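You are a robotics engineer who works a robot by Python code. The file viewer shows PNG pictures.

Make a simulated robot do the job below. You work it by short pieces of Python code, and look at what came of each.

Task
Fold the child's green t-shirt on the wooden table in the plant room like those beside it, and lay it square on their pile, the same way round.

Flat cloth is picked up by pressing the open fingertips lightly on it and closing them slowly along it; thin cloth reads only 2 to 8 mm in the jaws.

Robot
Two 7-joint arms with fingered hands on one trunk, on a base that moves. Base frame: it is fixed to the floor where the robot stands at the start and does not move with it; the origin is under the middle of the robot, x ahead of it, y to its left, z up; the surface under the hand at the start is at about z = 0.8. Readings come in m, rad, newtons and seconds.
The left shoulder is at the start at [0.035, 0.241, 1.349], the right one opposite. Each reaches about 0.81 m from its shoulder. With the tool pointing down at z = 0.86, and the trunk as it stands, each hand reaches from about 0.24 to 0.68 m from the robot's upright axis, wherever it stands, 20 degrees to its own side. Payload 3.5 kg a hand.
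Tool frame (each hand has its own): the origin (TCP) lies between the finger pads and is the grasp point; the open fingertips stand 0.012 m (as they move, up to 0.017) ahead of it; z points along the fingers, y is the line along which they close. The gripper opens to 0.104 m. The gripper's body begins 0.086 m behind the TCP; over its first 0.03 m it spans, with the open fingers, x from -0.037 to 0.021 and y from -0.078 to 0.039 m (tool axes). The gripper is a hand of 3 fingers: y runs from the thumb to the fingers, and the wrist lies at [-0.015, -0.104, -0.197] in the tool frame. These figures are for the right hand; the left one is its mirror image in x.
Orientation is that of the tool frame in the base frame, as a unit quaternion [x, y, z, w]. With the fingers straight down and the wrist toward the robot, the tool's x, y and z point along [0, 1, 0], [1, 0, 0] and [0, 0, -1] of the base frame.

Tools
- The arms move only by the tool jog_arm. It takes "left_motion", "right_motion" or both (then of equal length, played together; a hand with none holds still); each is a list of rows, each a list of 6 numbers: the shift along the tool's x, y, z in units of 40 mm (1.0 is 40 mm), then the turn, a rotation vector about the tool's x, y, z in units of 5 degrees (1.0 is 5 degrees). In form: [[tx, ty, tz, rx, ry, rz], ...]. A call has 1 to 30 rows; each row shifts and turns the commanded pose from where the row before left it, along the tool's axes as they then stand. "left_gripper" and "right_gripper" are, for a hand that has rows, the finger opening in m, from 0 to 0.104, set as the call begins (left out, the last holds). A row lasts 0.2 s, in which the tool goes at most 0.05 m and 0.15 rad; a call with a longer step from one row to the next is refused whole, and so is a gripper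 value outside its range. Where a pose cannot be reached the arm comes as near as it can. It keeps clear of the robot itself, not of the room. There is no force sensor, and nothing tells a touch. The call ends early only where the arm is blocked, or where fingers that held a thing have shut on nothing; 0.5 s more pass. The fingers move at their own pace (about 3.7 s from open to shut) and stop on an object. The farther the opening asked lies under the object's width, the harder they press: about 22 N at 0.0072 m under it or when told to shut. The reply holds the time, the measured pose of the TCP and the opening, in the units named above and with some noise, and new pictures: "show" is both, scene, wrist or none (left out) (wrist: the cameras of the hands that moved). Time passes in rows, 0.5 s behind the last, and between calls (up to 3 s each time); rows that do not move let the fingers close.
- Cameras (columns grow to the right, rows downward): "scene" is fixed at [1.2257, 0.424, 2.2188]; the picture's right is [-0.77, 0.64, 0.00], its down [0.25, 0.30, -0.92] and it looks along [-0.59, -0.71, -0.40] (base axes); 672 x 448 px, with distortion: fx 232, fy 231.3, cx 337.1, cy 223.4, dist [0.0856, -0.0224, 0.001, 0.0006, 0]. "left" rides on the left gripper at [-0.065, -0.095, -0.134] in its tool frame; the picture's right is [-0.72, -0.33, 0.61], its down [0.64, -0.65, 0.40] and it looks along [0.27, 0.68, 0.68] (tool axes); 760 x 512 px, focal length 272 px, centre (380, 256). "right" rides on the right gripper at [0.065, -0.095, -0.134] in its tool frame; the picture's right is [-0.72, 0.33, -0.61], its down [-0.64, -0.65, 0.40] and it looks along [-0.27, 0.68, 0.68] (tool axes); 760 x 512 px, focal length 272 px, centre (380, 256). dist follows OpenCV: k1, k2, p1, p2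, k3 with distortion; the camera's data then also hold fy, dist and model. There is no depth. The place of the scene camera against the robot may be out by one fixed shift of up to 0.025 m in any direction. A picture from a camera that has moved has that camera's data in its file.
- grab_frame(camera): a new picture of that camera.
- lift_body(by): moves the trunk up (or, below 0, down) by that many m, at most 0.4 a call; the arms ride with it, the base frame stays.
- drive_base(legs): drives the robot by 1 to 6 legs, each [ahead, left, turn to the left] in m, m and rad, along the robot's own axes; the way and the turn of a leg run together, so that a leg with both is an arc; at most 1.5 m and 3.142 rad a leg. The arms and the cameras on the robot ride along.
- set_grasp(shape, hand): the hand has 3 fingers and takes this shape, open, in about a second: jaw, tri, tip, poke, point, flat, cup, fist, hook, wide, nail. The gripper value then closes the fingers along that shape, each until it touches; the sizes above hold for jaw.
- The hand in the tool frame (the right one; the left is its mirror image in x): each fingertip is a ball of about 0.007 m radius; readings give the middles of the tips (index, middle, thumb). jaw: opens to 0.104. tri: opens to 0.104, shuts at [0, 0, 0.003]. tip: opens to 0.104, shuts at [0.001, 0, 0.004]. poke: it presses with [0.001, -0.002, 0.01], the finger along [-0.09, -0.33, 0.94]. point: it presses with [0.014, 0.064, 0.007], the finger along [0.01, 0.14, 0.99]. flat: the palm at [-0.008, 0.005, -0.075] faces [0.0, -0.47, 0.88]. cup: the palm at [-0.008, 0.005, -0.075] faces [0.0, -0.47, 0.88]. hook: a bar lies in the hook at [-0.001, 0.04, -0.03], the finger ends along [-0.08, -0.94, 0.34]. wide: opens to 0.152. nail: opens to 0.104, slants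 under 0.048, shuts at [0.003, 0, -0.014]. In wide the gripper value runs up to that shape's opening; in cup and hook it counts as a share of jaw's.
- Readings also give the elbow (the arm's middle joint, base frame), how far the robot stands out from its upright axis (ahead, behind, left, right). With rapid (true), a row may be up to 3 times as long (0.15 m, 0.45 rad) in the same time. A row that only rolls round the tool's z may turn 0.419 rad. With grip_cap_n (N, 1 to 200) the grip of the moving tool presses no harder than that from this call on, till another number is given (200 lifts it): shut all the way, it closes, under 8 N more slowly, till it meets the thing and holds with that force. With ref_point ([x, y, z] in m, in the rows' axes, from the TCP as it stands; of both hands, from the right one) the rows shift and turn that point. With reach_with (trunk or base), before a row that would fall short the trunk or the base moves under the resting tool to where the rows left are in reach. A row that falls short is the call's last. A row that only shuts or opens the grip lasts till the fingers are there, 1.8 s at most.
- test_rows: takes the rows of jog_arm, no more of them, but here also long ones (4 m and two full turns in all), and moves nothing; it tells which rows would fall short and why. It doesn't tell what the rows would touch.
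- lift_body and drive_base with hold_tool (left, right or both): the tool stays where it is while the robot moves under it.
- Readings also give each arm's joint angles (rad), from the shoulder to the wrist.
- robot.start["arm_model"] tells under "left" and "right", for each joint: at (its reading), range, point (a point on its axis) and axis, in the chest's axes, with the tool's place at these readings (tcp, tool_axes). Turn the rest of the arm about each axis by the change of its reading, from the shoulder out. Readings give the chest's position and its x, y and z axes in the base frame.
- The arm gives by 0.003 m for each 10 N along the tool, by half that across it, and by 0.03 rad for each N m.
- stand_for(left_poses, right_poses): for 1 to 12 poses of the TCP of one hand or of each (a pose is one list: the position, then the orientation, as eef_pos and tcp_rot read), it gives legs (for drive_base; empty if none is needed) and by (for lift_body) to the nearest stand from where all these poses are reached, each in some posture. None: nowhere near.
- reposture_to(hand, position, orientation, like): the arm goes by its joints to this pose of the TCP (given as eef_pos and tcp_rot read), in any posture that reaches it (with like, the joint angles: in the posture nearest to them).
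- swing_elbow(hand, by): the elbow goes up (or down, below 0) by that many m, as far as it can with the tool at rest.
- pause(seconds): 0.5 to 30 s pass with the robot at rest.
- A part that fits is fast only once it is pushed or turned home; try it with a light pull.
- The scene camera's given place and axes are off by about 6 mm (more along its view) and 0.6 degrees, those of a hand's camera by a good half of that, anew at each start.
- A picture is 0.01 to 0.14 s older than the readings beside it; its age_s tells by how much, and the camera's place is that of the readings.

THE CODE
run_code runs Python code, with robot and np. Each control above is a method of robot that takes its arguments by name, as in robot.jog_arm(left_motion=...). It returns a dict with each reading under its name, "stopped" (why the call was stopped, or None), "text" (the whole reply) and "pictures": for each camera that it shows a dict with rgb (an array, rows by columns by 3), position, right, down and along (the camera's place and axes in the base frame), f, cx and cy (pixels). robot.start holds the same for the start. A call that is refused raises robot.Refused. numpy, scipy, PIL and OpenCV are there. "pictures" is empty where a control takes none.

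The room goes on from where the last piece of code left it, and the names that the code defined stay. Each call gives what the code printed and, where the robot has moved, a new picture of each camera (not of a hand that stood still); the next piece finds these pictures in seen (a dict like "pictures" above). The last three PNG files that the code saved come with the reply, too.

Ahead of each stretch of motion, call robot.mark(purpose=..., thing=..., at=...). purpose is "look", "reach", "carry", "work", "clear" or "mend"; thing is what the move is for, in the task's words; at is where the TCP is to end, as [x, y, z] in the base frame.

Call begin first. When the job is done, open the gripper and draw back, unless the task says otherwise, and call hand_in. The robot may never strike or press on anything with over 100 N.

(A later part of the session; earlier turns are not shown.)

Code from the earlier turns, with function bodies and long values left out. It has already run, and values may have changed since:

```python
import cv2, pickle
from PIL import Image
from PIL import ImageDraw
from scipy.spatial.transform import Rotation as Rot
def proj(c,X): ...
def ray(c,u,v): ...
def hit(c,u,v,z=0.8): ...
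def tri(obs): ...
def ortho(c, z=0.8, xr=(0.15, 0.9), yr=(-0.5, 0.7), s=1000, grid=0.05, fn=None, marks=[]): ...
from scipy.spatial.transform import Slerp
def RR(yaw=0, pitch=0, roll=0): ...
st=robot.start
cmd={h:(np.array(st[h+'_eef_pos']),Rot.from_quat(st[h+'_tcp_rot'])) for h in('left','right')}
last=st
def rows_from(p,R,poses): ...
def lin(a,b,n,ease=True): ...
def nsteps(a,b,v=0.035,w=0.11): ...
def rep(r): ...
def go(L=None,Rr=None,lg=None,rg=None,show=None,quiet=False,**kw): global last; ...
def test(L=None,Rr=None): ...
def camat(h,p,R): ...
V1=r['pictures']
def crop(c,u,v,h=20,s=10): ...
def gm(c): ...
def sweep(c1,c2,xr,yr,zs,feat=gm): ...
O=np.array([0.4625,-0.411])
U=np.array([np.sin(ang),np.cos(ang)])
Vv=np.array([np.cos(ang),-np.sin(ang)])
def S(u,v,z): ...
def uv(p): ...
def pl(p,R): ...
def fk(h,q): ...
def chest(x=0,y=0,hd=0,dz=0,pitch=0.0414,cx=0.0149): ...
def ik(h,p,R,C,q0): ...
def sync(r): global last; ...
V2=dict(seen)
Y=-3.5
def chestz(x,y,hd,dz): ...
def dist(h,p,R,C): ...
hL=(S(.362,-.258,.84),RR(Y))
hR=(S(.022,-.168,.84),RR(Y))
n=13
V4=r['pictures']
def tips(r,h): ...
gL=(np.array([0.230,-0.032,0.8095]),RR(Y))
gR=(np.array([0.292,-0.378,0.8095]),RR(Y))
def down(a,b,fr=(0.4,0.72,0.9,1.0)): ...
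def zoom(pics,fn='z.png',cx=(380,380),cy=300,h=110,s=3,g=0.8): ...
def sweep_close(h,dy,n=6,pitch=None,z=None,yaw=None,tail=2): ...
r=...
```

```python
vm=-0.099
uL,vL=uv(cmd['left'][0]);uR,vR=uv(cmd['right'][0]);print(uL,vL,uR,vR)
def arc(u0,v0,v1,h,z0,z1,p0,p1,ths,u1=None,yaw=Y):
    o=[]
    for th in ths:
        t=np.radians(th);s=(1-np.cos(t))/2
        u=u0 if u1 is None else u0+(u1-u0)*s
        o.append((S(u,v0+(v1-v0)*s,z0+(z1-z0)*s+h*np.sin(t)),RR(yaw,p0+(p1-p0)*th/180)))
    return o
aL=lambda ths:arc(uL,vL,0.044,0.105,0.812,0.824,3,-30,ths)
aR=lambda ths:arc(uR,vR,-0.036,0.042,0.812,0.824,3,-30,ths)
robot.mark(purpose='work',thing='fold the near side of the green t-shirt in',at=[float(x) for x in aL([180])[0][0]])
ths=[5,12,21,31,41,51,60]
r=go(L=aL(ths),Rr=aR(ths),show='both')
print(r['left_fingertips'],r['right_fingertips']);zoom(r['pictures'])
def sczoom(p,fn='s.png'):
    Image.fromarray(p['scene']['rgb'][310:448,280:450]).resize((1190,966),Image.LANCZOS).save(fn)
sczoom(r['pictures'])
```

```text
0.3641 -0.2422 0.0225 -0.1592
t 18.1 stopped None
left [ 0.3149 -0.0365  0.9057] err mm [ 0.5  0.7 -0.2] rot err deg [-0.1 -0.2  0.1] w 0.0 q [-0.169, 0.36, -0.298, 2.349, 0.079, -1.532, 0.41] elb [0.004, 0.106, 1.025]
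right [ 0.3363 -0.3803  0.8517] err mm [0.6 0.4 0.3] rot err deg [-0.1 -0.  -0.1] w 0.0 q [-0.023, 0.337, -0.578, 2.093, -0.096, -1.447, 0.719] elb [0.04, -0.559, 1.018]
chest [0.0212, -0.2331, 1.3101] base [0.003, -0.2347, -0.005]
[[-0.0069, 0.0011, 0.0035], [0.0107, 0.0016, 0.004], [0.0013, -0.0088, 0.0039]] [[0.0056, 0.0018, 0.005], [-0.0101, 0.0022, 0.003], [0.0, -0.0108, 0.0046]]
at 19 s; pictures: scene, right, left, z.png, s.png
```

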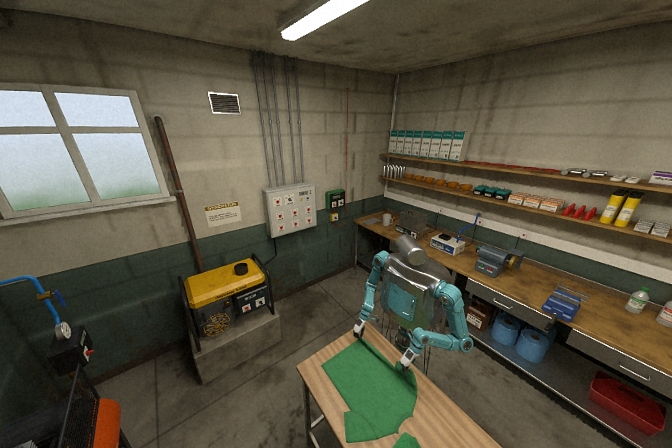

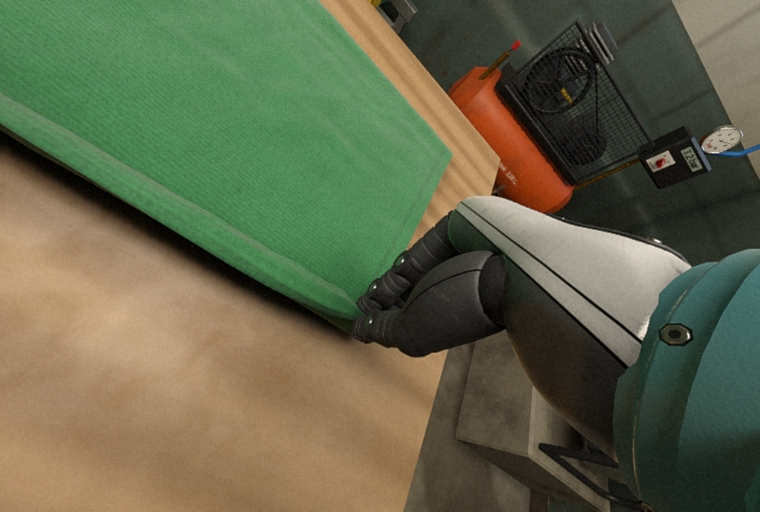

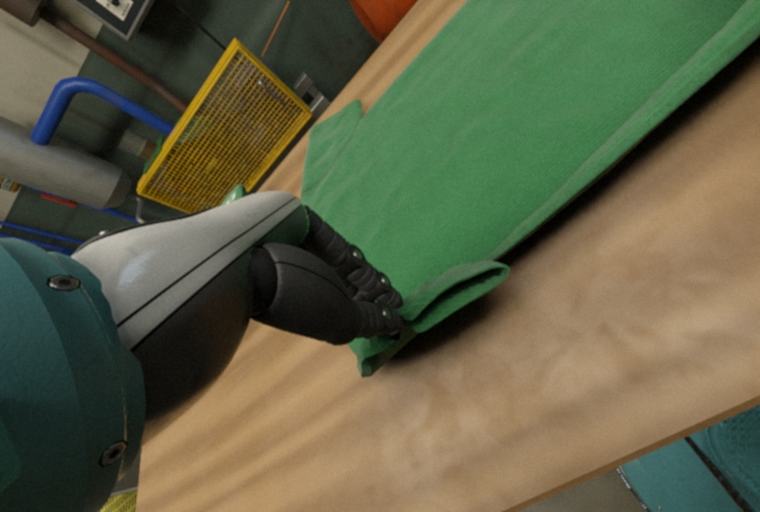

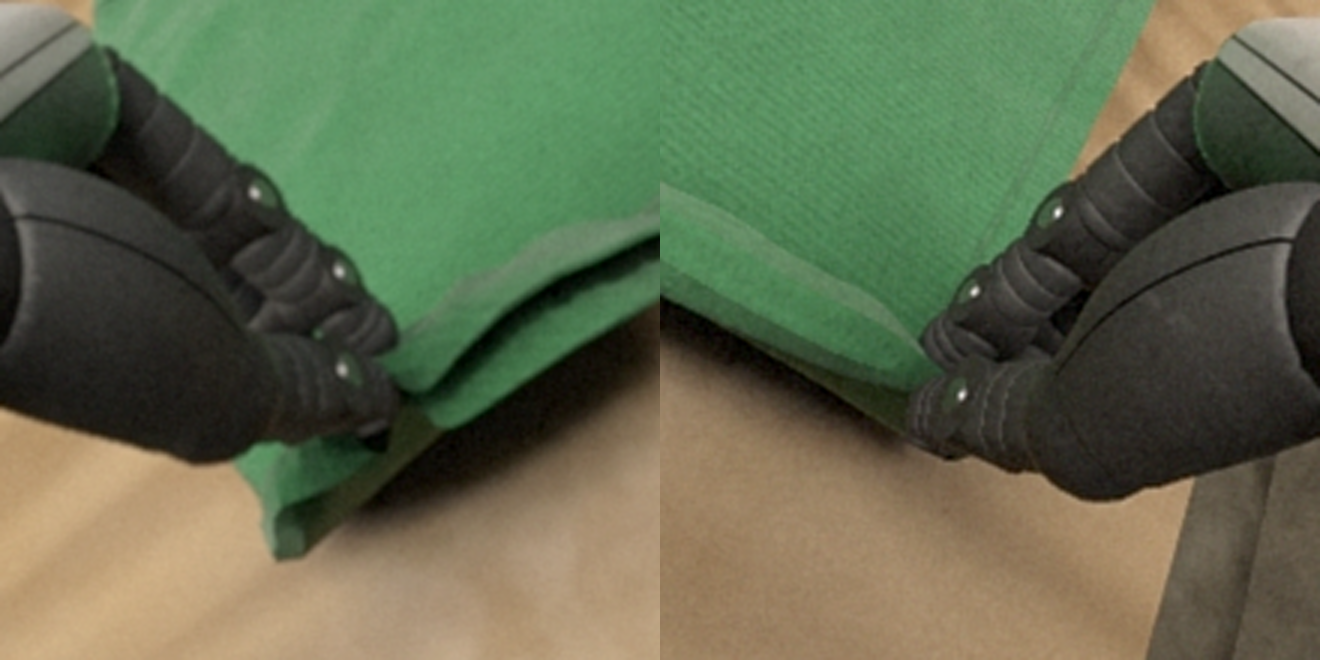

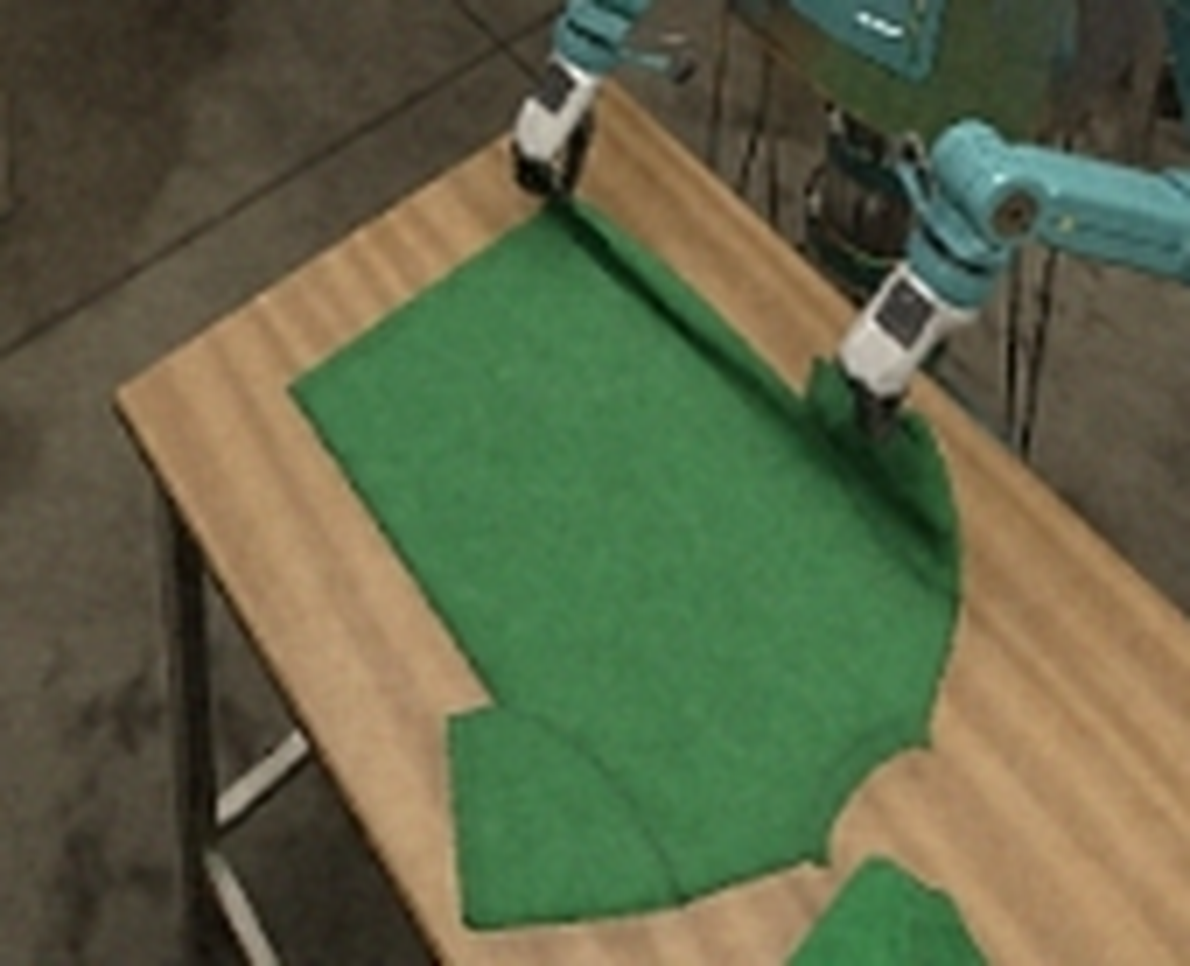

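```python
ths=[68,78,89,100,111,122,133,144,154,163,170]
r=go(L=aL(ths),Rr=aR(ths),show='both')
zoom(r['pictures']);
def orthoS(c,z=0.805,ur=(-0.08,0.56),vr=(-0.22,0.32),s=1800,fn=None,grid=0.05,lines=(-0.0975,0.0975)):
    # shirt frame: up=+v, left=+u
    H=int((vr[1]-vr[0])*s);W=int((ur[1]-ur[0])*s)
    vs=vr[1]-np.arange(H)/s; us=ur[1]-np.arange(W)/s
    XY=O+us[None,:,None]*U+vs[:,None,None]*Vv
    X=np.concatenate([XY,np.full((H,W,1),z)],-1)
    q=np.nan_to_num(proj(c,X),nan=-10).astype(np.float32)
    I=Image.fromarray(cv2.remap(c['rgb'],q[...,0],q[...,1],cv2.INTER_CUBIC));D=ImageDraw.Draw(I,'RGBA')
    for x in np.arange(np.ceil(vr[0]/grid),vr[1]/grid+1e-6)*grid:
        D.line([(0,(vr[1]-x)*s),(W,(vr[1]-x)*s)],fill=(255,255,255,45));D.text((2,(vr[1]-x)*s),'%.2f'%x,fill=(255,255,0,255))
    for y in np.arange(np.ceil(ur[0]/grid),ur[1]/grid+1e-6)*grid:
        D.line([((ur[1]-y)*s,0),((ur[1]-y)*s,H)],fill=(255,255,255,45));D.text(((ur[1]-y)*s+2,2),'%.2f'%y,fill=(255,255,0,255))
    for x in lines:D.line([(0,(vr[1]-x)*s),(W,(vr[1]-x)*s)],fill=(255,0,0,110))
    if fn:I.save(fn)
    return I
def scfix(c):
    c=dict(c);c['position']=c['position']+np.array([-0.009,0.009,0]);return c
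orthoS(scfix(r['pictures']['scene']),fn='a.png')
orthoS(r['pictures']['right'],z=0.808,fn='b.png');
```

```text
t 22.4 stopped None
left [ 0.5265 -0.0488  0.8422] err mm [0.  1.3 0.1] rot err deg [-0.  -0.2  0.1] w 0.0 q [0.773, 0.131, -0.466, 0.925, 0.356, -1.398, 0.227] elb [0.258, 0.033, 1.097]
right [ 0.4274 -0.3861  0.832 ] err mm [0.4 0.2 0.8] rot err deg [ 0.2  0.1 -0.1] w 0.0 q [0.45, 0.218, -0.532, 1.477, 0.3, -1.58, 0.553] elb [0.177, -0.525, 1.042]
chest [0.021, -0.2331, 1.3092] base [0.0029, -0.2346, -0.005]
at 22 s; pictures: scene, right, left, z.png, a.png, b.png
```

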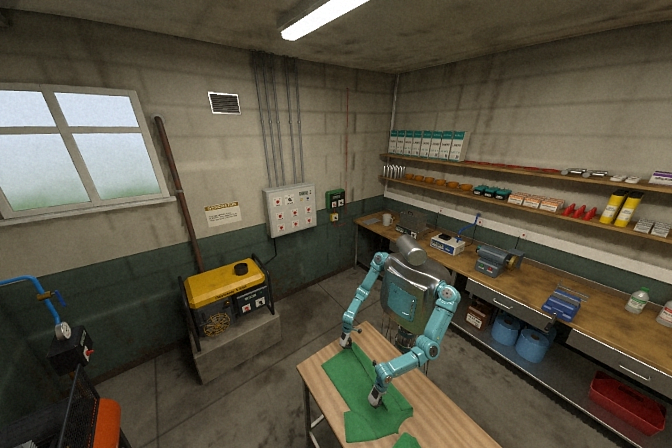

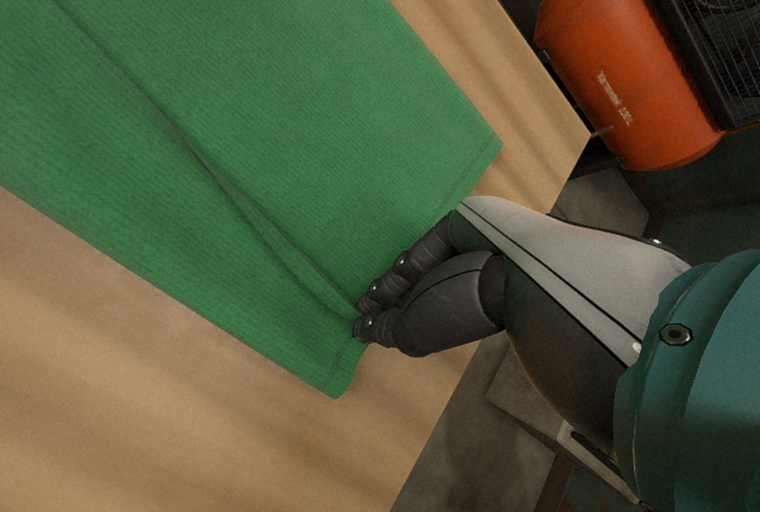

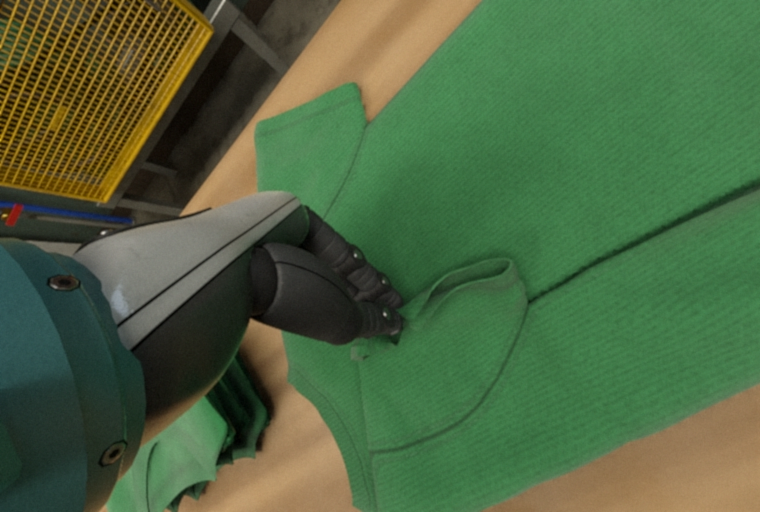

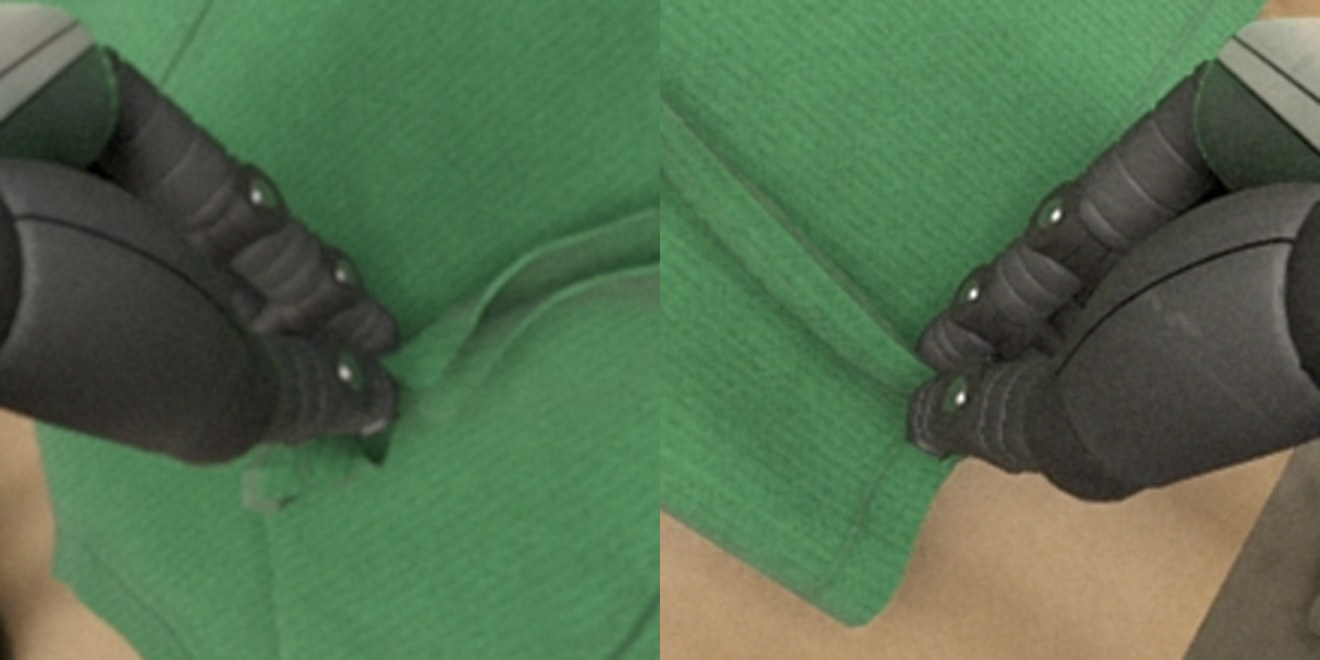

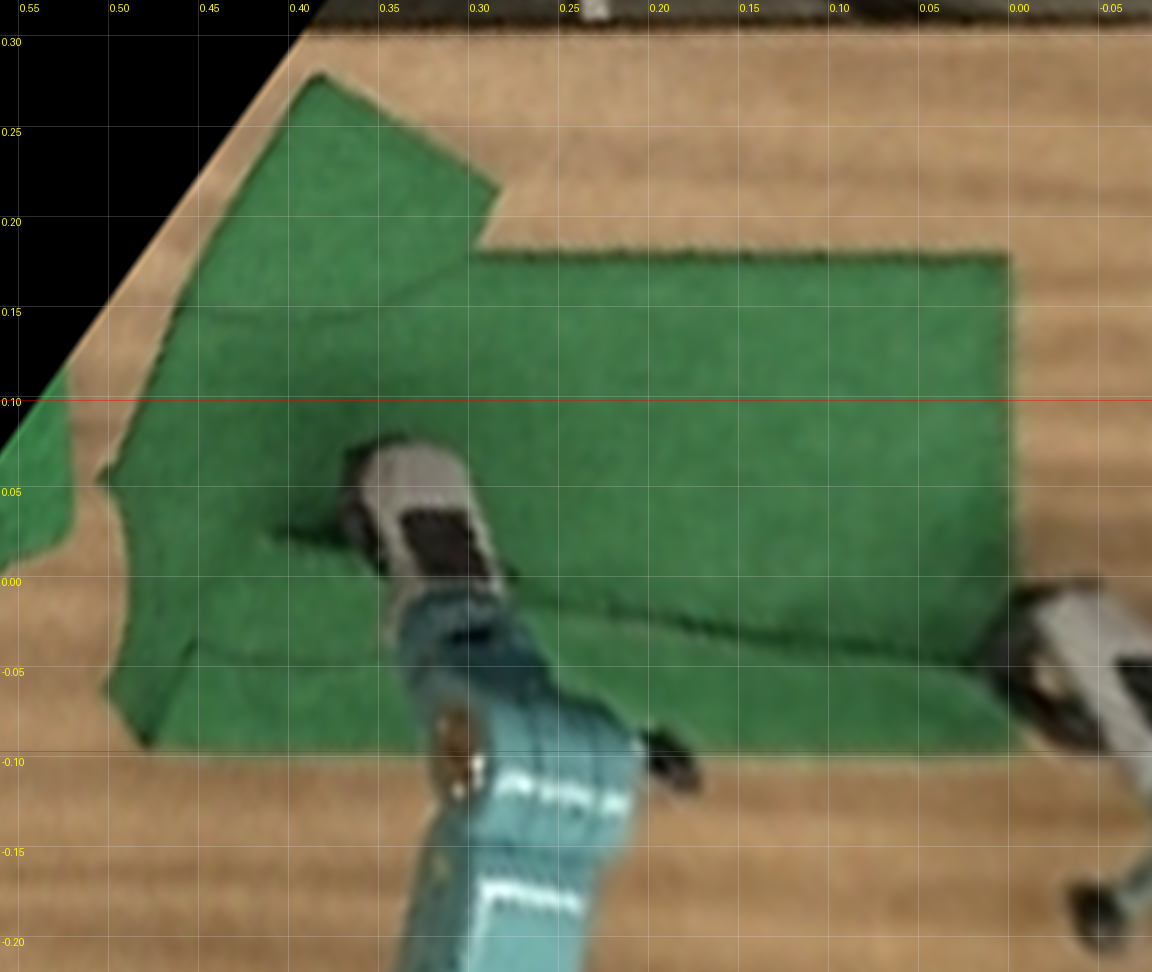

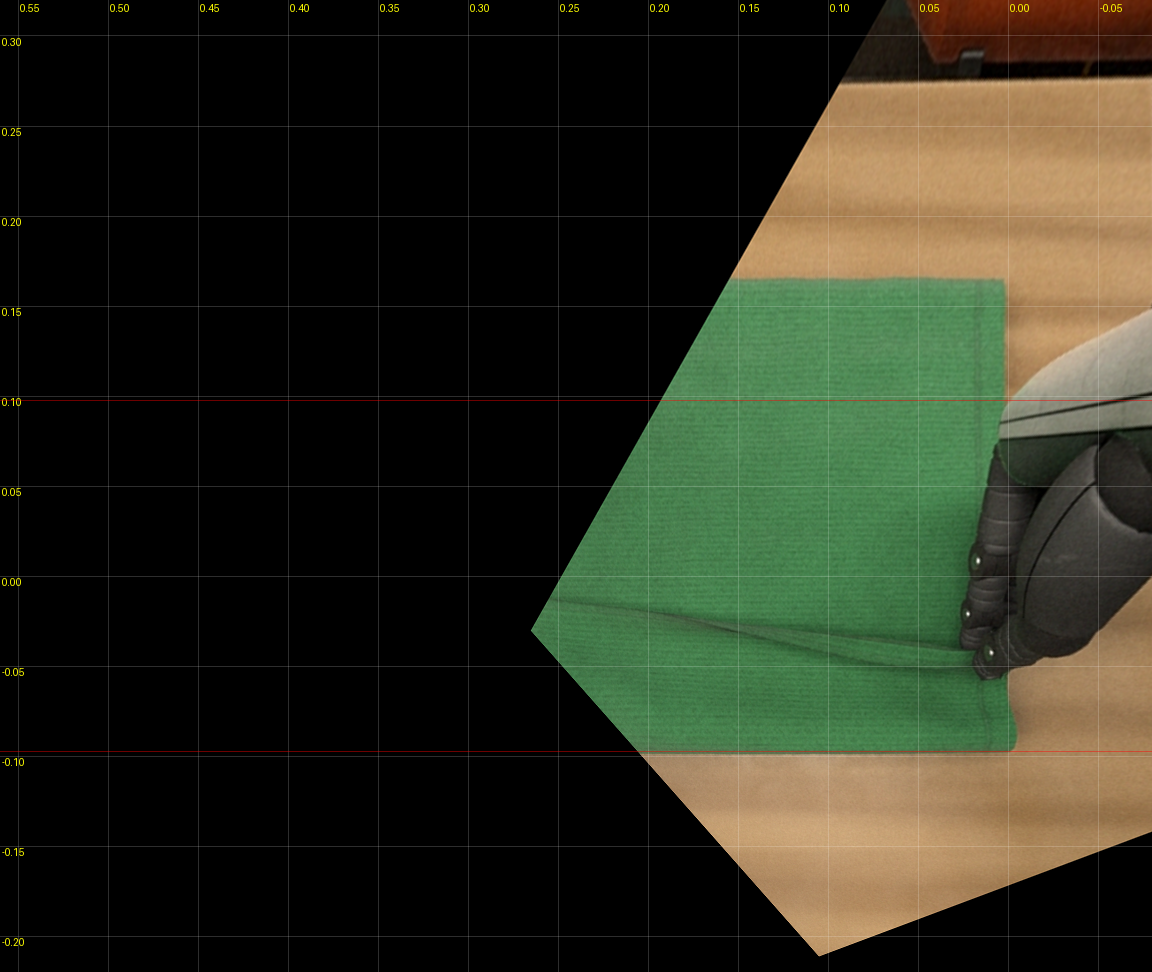

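```python
r=go(L=aL([176,180]),Rr=aR([176,180]),quiet=True)
def rel(h,offs,pitches=None,yaw=Y):
    p,R=cmd[h];o=[]
    for i,(du,dv,dz) in enumerate(offs):
        o.append((p+np.array([*(du*U+dv*Vv),dz]),R if pitches is None else RR(yaw,pitches[i])))
    return o
offs=[(0,0,0.001),(0,0.001,0.003),(0,0.003,0.006),(0,0.006,0.011),(0,0.012,0.02),(0,0.02,0.035),(0,0.03,0.055),(0,0.04,0.075),(0,0.045,0.085)]
pit=[-30,-30,-30,-29,-26,-21,-15,-9,-5]
robot.mark(purpose='clear',thing='near side of the green t-shirt',at=[float(x) for x in rel('left',offs)[-1][0]])
r=go(L=rel('left',offs,pit),Rr=rel('right',offs,pit),lg=0.034,rg=0.034,show='both')
sczoom(r['pictures'])
orthoS(scfix(r['pictures']['scene']),fn='a.png');
```

```text
t 25.6 stopped None
left [ 0.5741 -0.0517  0.9091] err mm [0.5 1.3 0.1] rot err deg [-0.2 -0.2  0.1] w 0.0351 q [0.653, 0.248, -0.482, 1.36, 0.276, -1.265, 0.361] elb [0.228, 0.068, 1.077]
right [ 0.4736 -0.389   0.9093] err mm [0.7 0.1 0.3] rot err deg [-0.2  0.1 -0.2] w 0.0345 q [0.415, 0.316, -0.576, 1.813, 0.119, -1.492, 0.67] elb [0.164, -0.553, 1.043]
chest [0.0215, -0.2331, 1.3096] base [0.003, -0.2347, -0.005]
at 26 s; pictures: scene, right, left, s.png, a.png
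```

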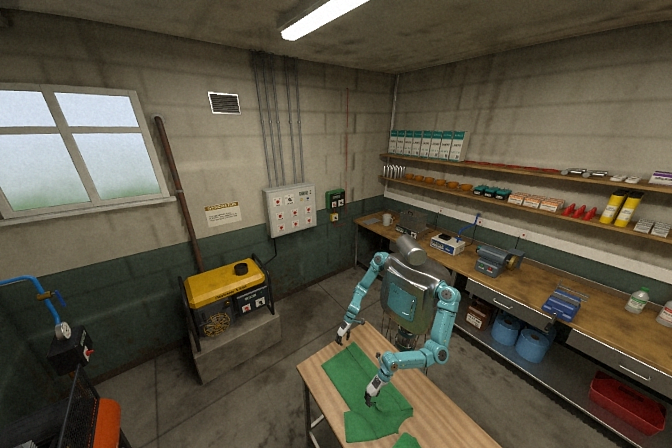

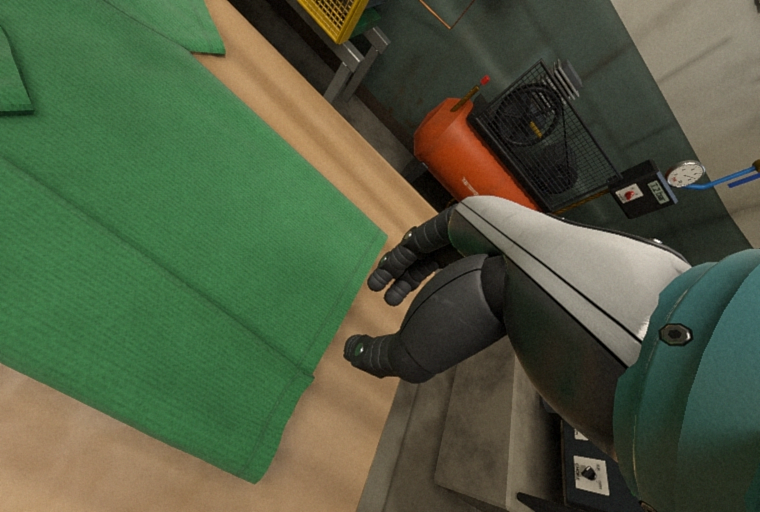

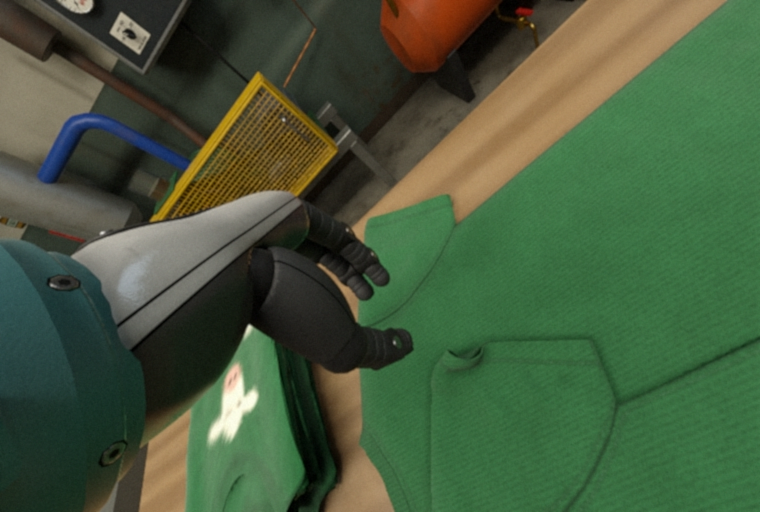

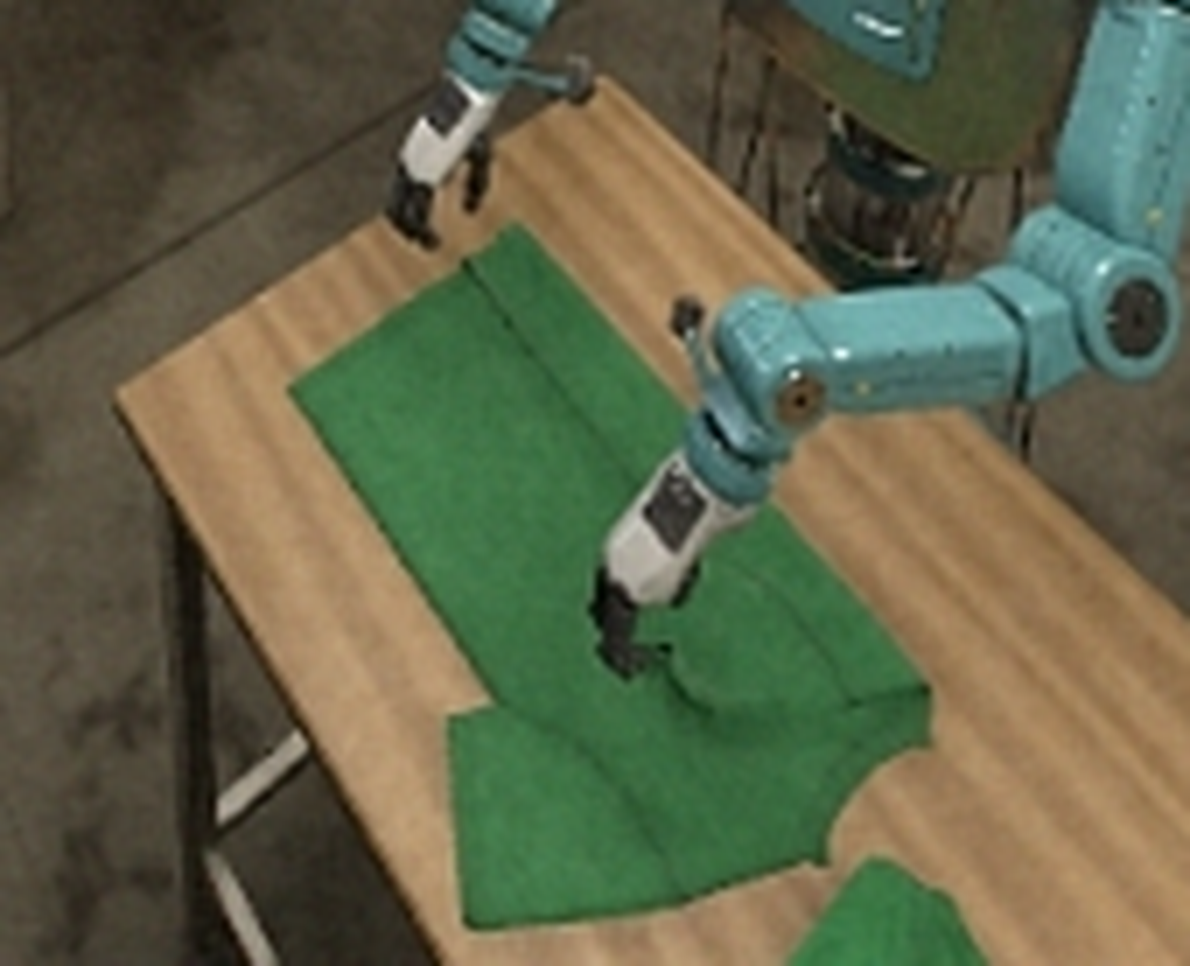

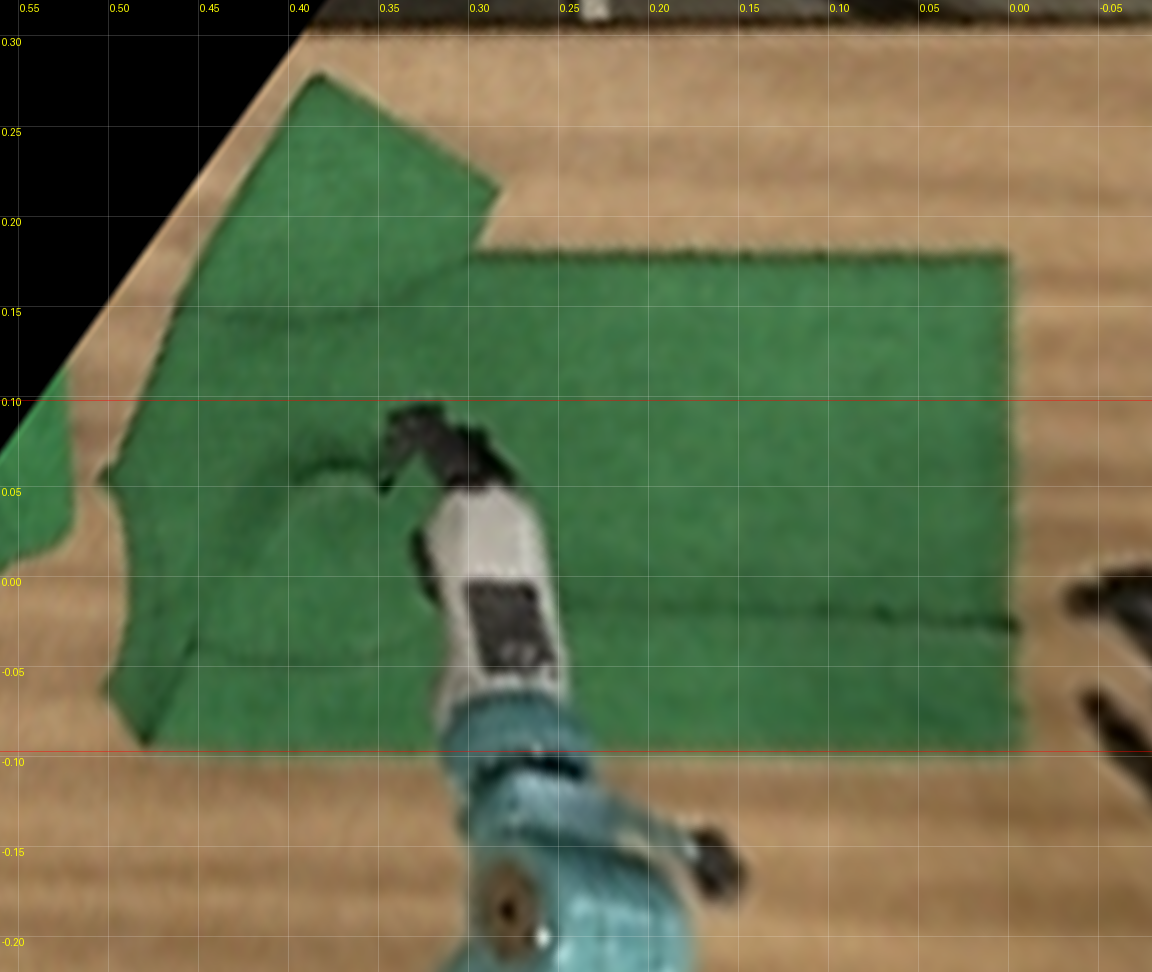

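```python
V5=dict(seen)
Image.fromarray(V5['left']['rgb'][300:420,400:560]).resize((1120,840),Image.LANCZOS).save('z.png')
orthoS(V5['left'],z=0.811,ur=(0.2,0.56),vr=(-0.05,0.31),s=2800,fn='a.png')
orthoS(V5['right'],z=0.808,ur=(-0.05,0.35),vr=(-0.13,0.25),s=2600,fn='b.png');
```

```text
at 26 s; pictures: z.png, a.png, b.png
```

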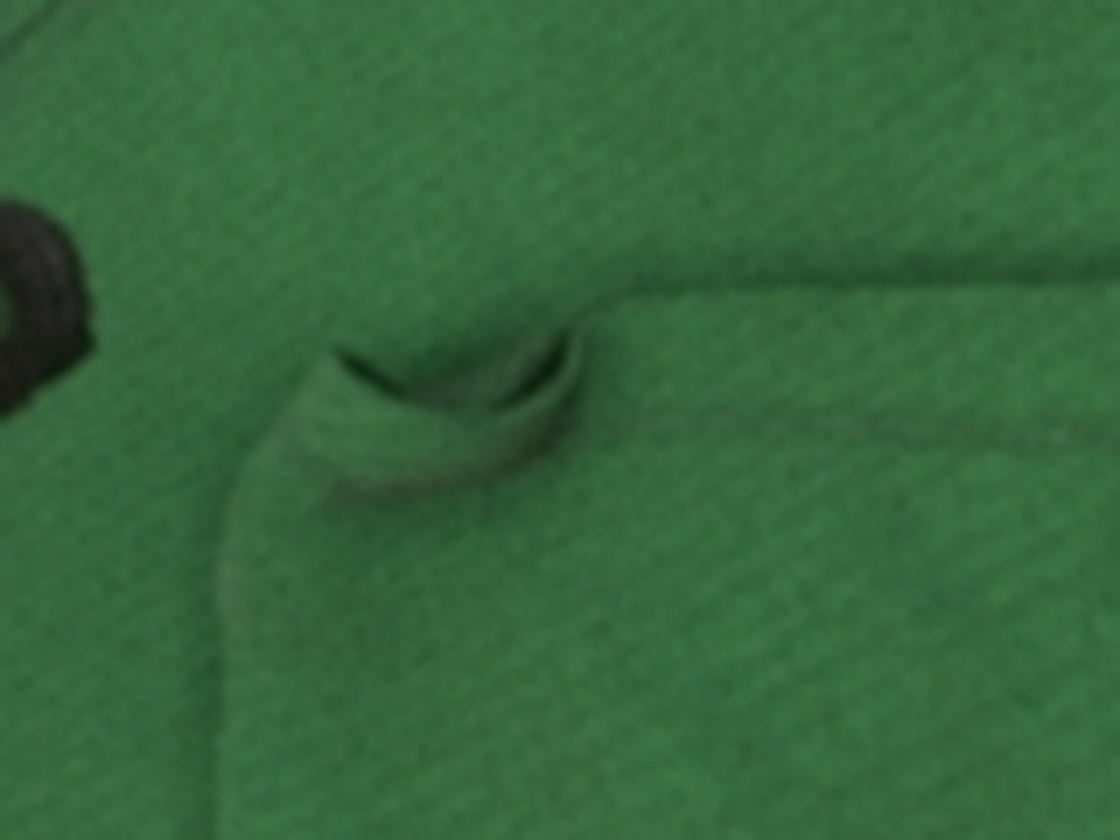

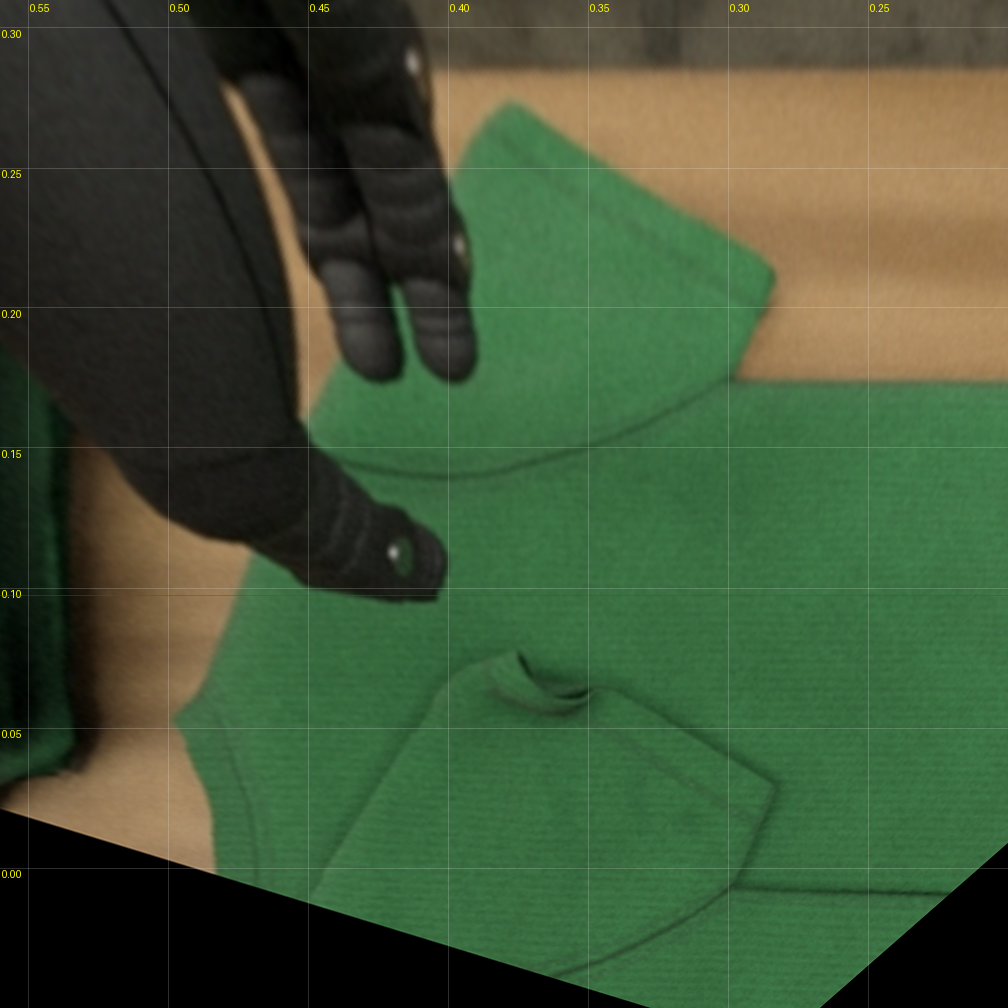

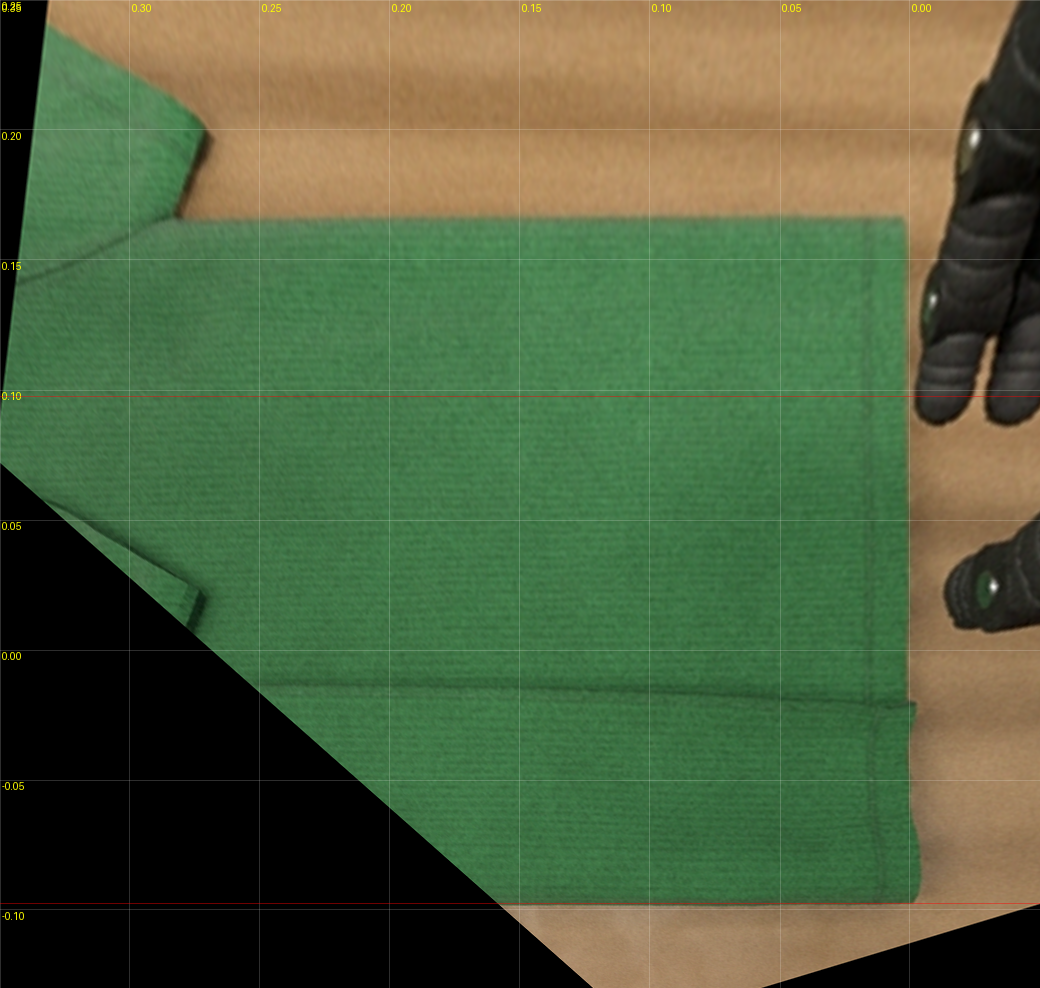

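```python
def br(c,box,s=4,g=0.55):
    x0,y0,x1,y1=box
    return cv2.resize((255*(c['rgb'][y0:y1,x0:x1]/255.)**g).astype(np.uint8),None,fx=s,fy=s,interpolation=cv2.INTER_CUBIC)
Image.fromarray(br(V2['right'],(0,220,320,512),3)).save('a.png')
Image.fromarray(br(V4['left'],(560,150,760,512),3)).save('b.png')
Image.fromarray(np.hstack([br(V1['scene'],(400,300,490,400),7,0.7),br(V5['scene'],(365,280,455,380),7,0.7)])).save('s.png')
```

```text
at 26 s; pictures: a.png, b.png, s.png
```

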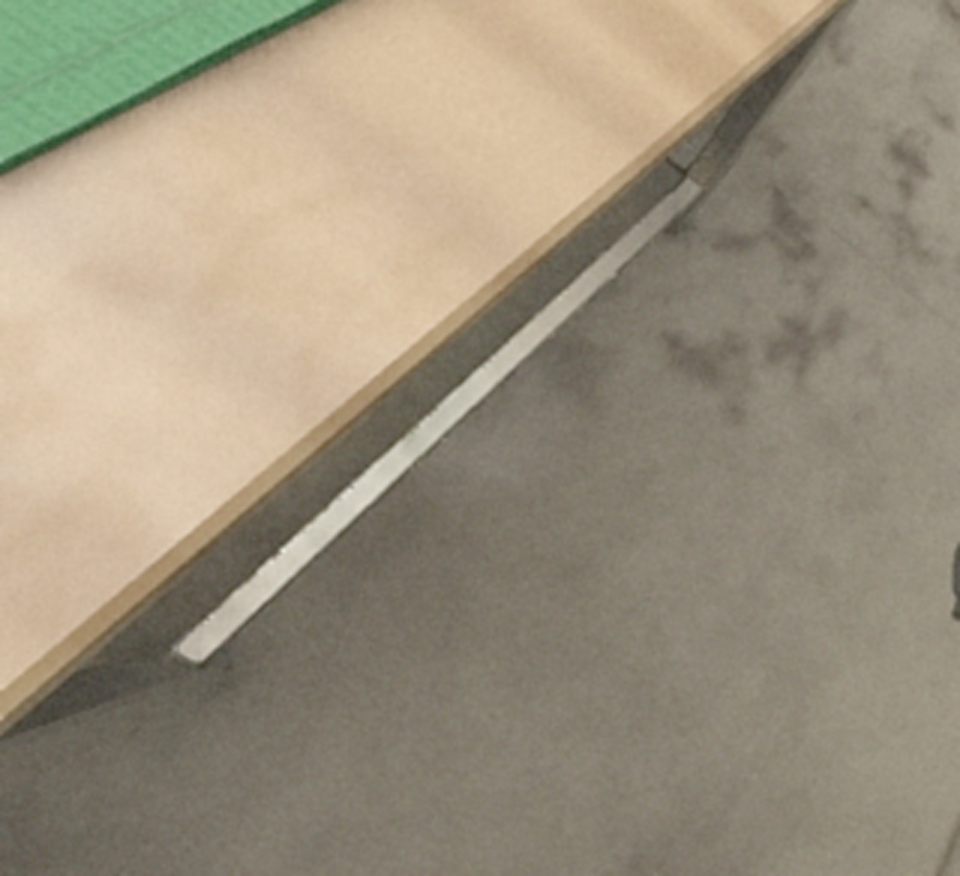

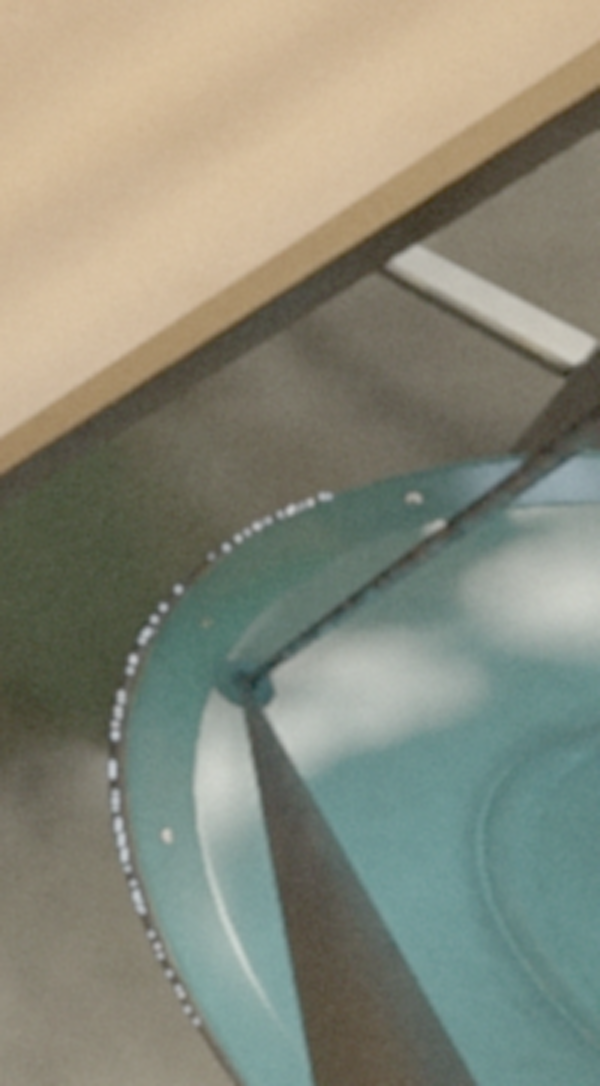

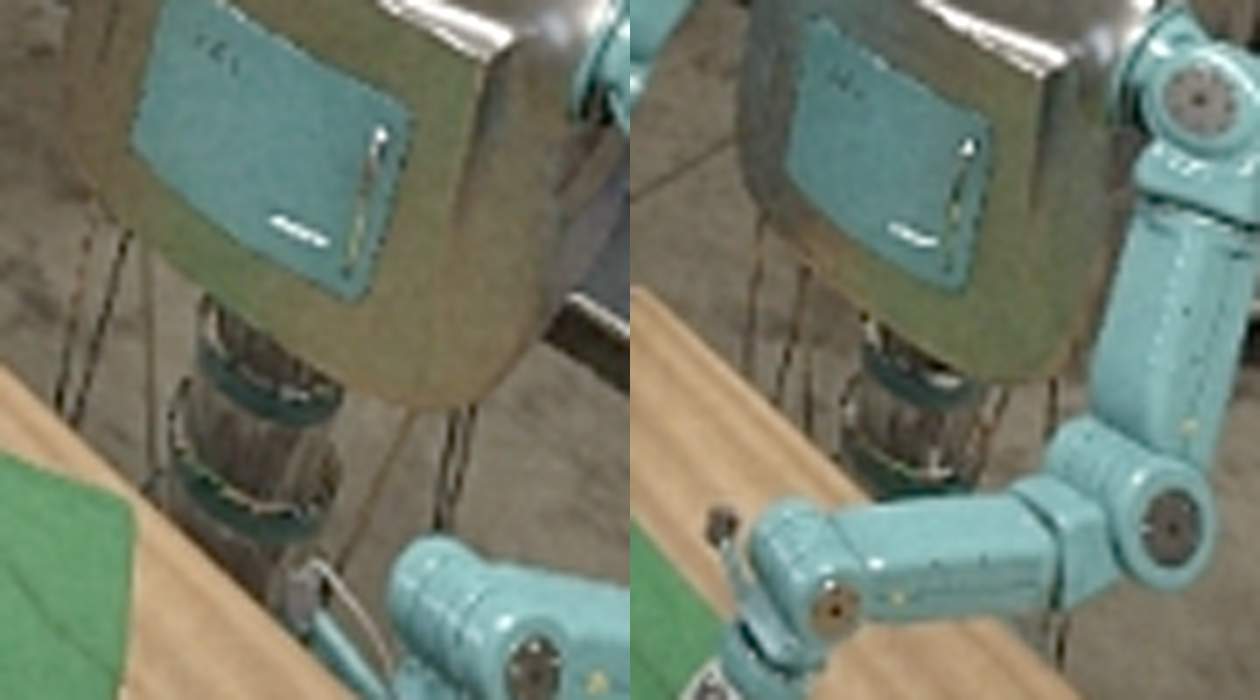

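```python
X,e=tri([(V2['right'],58.3,437.3),(V4['left'],750,272)]);print('leg/bar',X,e)
s1,s5=scfix(V1['scene']),scfix(V5['scene'])
# chest-fixed points from two stands
def chestcam(c,Cp,Ca):
    Ca=np.array(Ca);d=dict(c);d['position']=Ca@(c['position']-Cp)
    for k in('right','down','along'):d[k]=Ca@c[k]
    return d
c1=chestcam(s1,np.array(st['chest position']),st['chest axes']);c5=chestcam(s5,np.array(last['chest position']),last['chest axes'])
print('panel bl',tri([(c1,400+355/7,300+300/7),(c5,365+(958-630)/7,280+293/7)]))
print('panel br',tri([(c1,400+130/7,300+148/7),(c5,365+(787-630)/7,280+175/7)]))
print('chest bottom corner',tri([(c1,400+440/7,300+408/7),(c5,365+(1025-630)/7,280+380/7)]))
for z in(0.2,0.25,0.3):print(z,hit(V4['left'],560+245/3,150+685/3,z),hit(V4['left'],560+112/3,150+780/3,z),hit(V4['left'],560+330/3,150+495/3,z))
```

```text
leg/bar [ 0.216352   -0.45576538  0.15853053] [array([ 1. , -1.7]), array([2.5, 0.5])]
panel bl (array([ 0.1235537 ,  0.09987306, -0.25132355]), [array([ 0. , -0.1]), array([-0. ,  0.1])])
panel br (array([ 0.11906712, -0.09550821, -0.26033597]), [array([-0., -0.]), array([-0.,  0.])])
chest bottom corner (array([ 0.12265734,  0.16963213, -0.29723269]), [array([ 0. , -0.3]), array([-0.1,  0.2])])
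0.2 [ 0.16896092 -0.16697485  0.2       ] [ 0.16378376 -0.06302398  0.2       ] [ 0.22703215 -0.29414847  0.2       ]
0.25 [ 0.16630263 -0.1622361   0.25      ] [ 0.16145983 -0.06499866  0.25      ] [ 0.22062346 -0.28119648  0.25      ]
0.3 [ 0.16364435 -0.15749735  0.3       ] [ 0.1591359  -0.06697335  0.3       ] [ 0.21421477 -0.2682445   0.3       ]
at 26 s; pictures: none, as the robot has not moved
```

```python
robot.mark(purpose='reach',thing='far sleeve and hem corner of the green t-shirt',at=[float(x) for x in S(.36,.25,.812)])
r=robot.drive_base(legs=[[0.045,0.022,0]]);sync(r);rep(r)
if not r['stopped']:
    r=robot.lift_body(by=-0.13,hold_tool='both');sync(r);rep(r)
hL=(S(.358,.250,.84),RR(Y,-2));hR=(S(.022,.164,.84),RR(Y,-2))
La=lin(cmd['left'],hL,6)+[(S(.358,.250,.81),RR(Y,-2))]+arc(.358,.237,-.046,.105,.812,.832,0,30,range(20,181,20))
Ra=lin(cmd['right'],hR,6)+[(S(.022,.164,.81),RR(Y,-2))]+arc(.022,.151,.034,.042,.812,.826,0,30,range(20,181,20))
test(L=La,Rr=Ra)
```

```text
t 26.8 stopped None
left [ 0.6189 -0.0292  0.9086] err mm [0. 0. 0.] rot err deg [0. 0. 0.] w 0.0351 q [0.654, 0.248, -0.482, 1.358, 0.276, -1.269, 0.36] elb [0.273, 0.089, 1.078]
right [ 0.5192 -0.3664  0.9089] err mm [0. 0. 0.] rot err deg [0. 0. 0.] w 0.0345 q [0.414, 0.316, -0.574, 1.813, 0.119, -1.487, 0.672] elb [0.209, -0.531, 1.043]
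chest [0.0669, -0.2111, 1.3096] base [0.0434, -0.2097, -0.006]
t 29.6 stopped None
left [ 0.6184 -0.0292  0.9101] err mm [0. 0. 0.] rot err deg [0. 0. 0.] w 0.0351 q [0.827, 0.288, -0.414, 1.726, 0.344, -1.703, 0.4] elb [0.322, 0.103, 0.968]
right [ 0.5185 -0.3668  0.9099] err mm [0. 0. 0.] rot err deg [0. 0. 0.] w 0.0345 q [0.646, 0.29, -0.494, 2.143, 0.211, -1.957, 0.653] elb [0.279, -0.526, 0.934]
chest [0.0977, -0.2116, 1.182] base [0.0436, -0.2096, -0.006]
every row is in reach
left fingertips at the last pose, as now bent (base frame): [[0.46, -0.059, 0.84], [0.461, -0.042, 0.84], [0.418, -0.05, 0.817]]
right fingertips at the last pose, as now bent (base frame): [[0.521, -0.386, 0.834], [0.52, -0.403, 0.834], [0.478, -0.39, 0.81]]
at 30 s; pictures: scene, right, left
```

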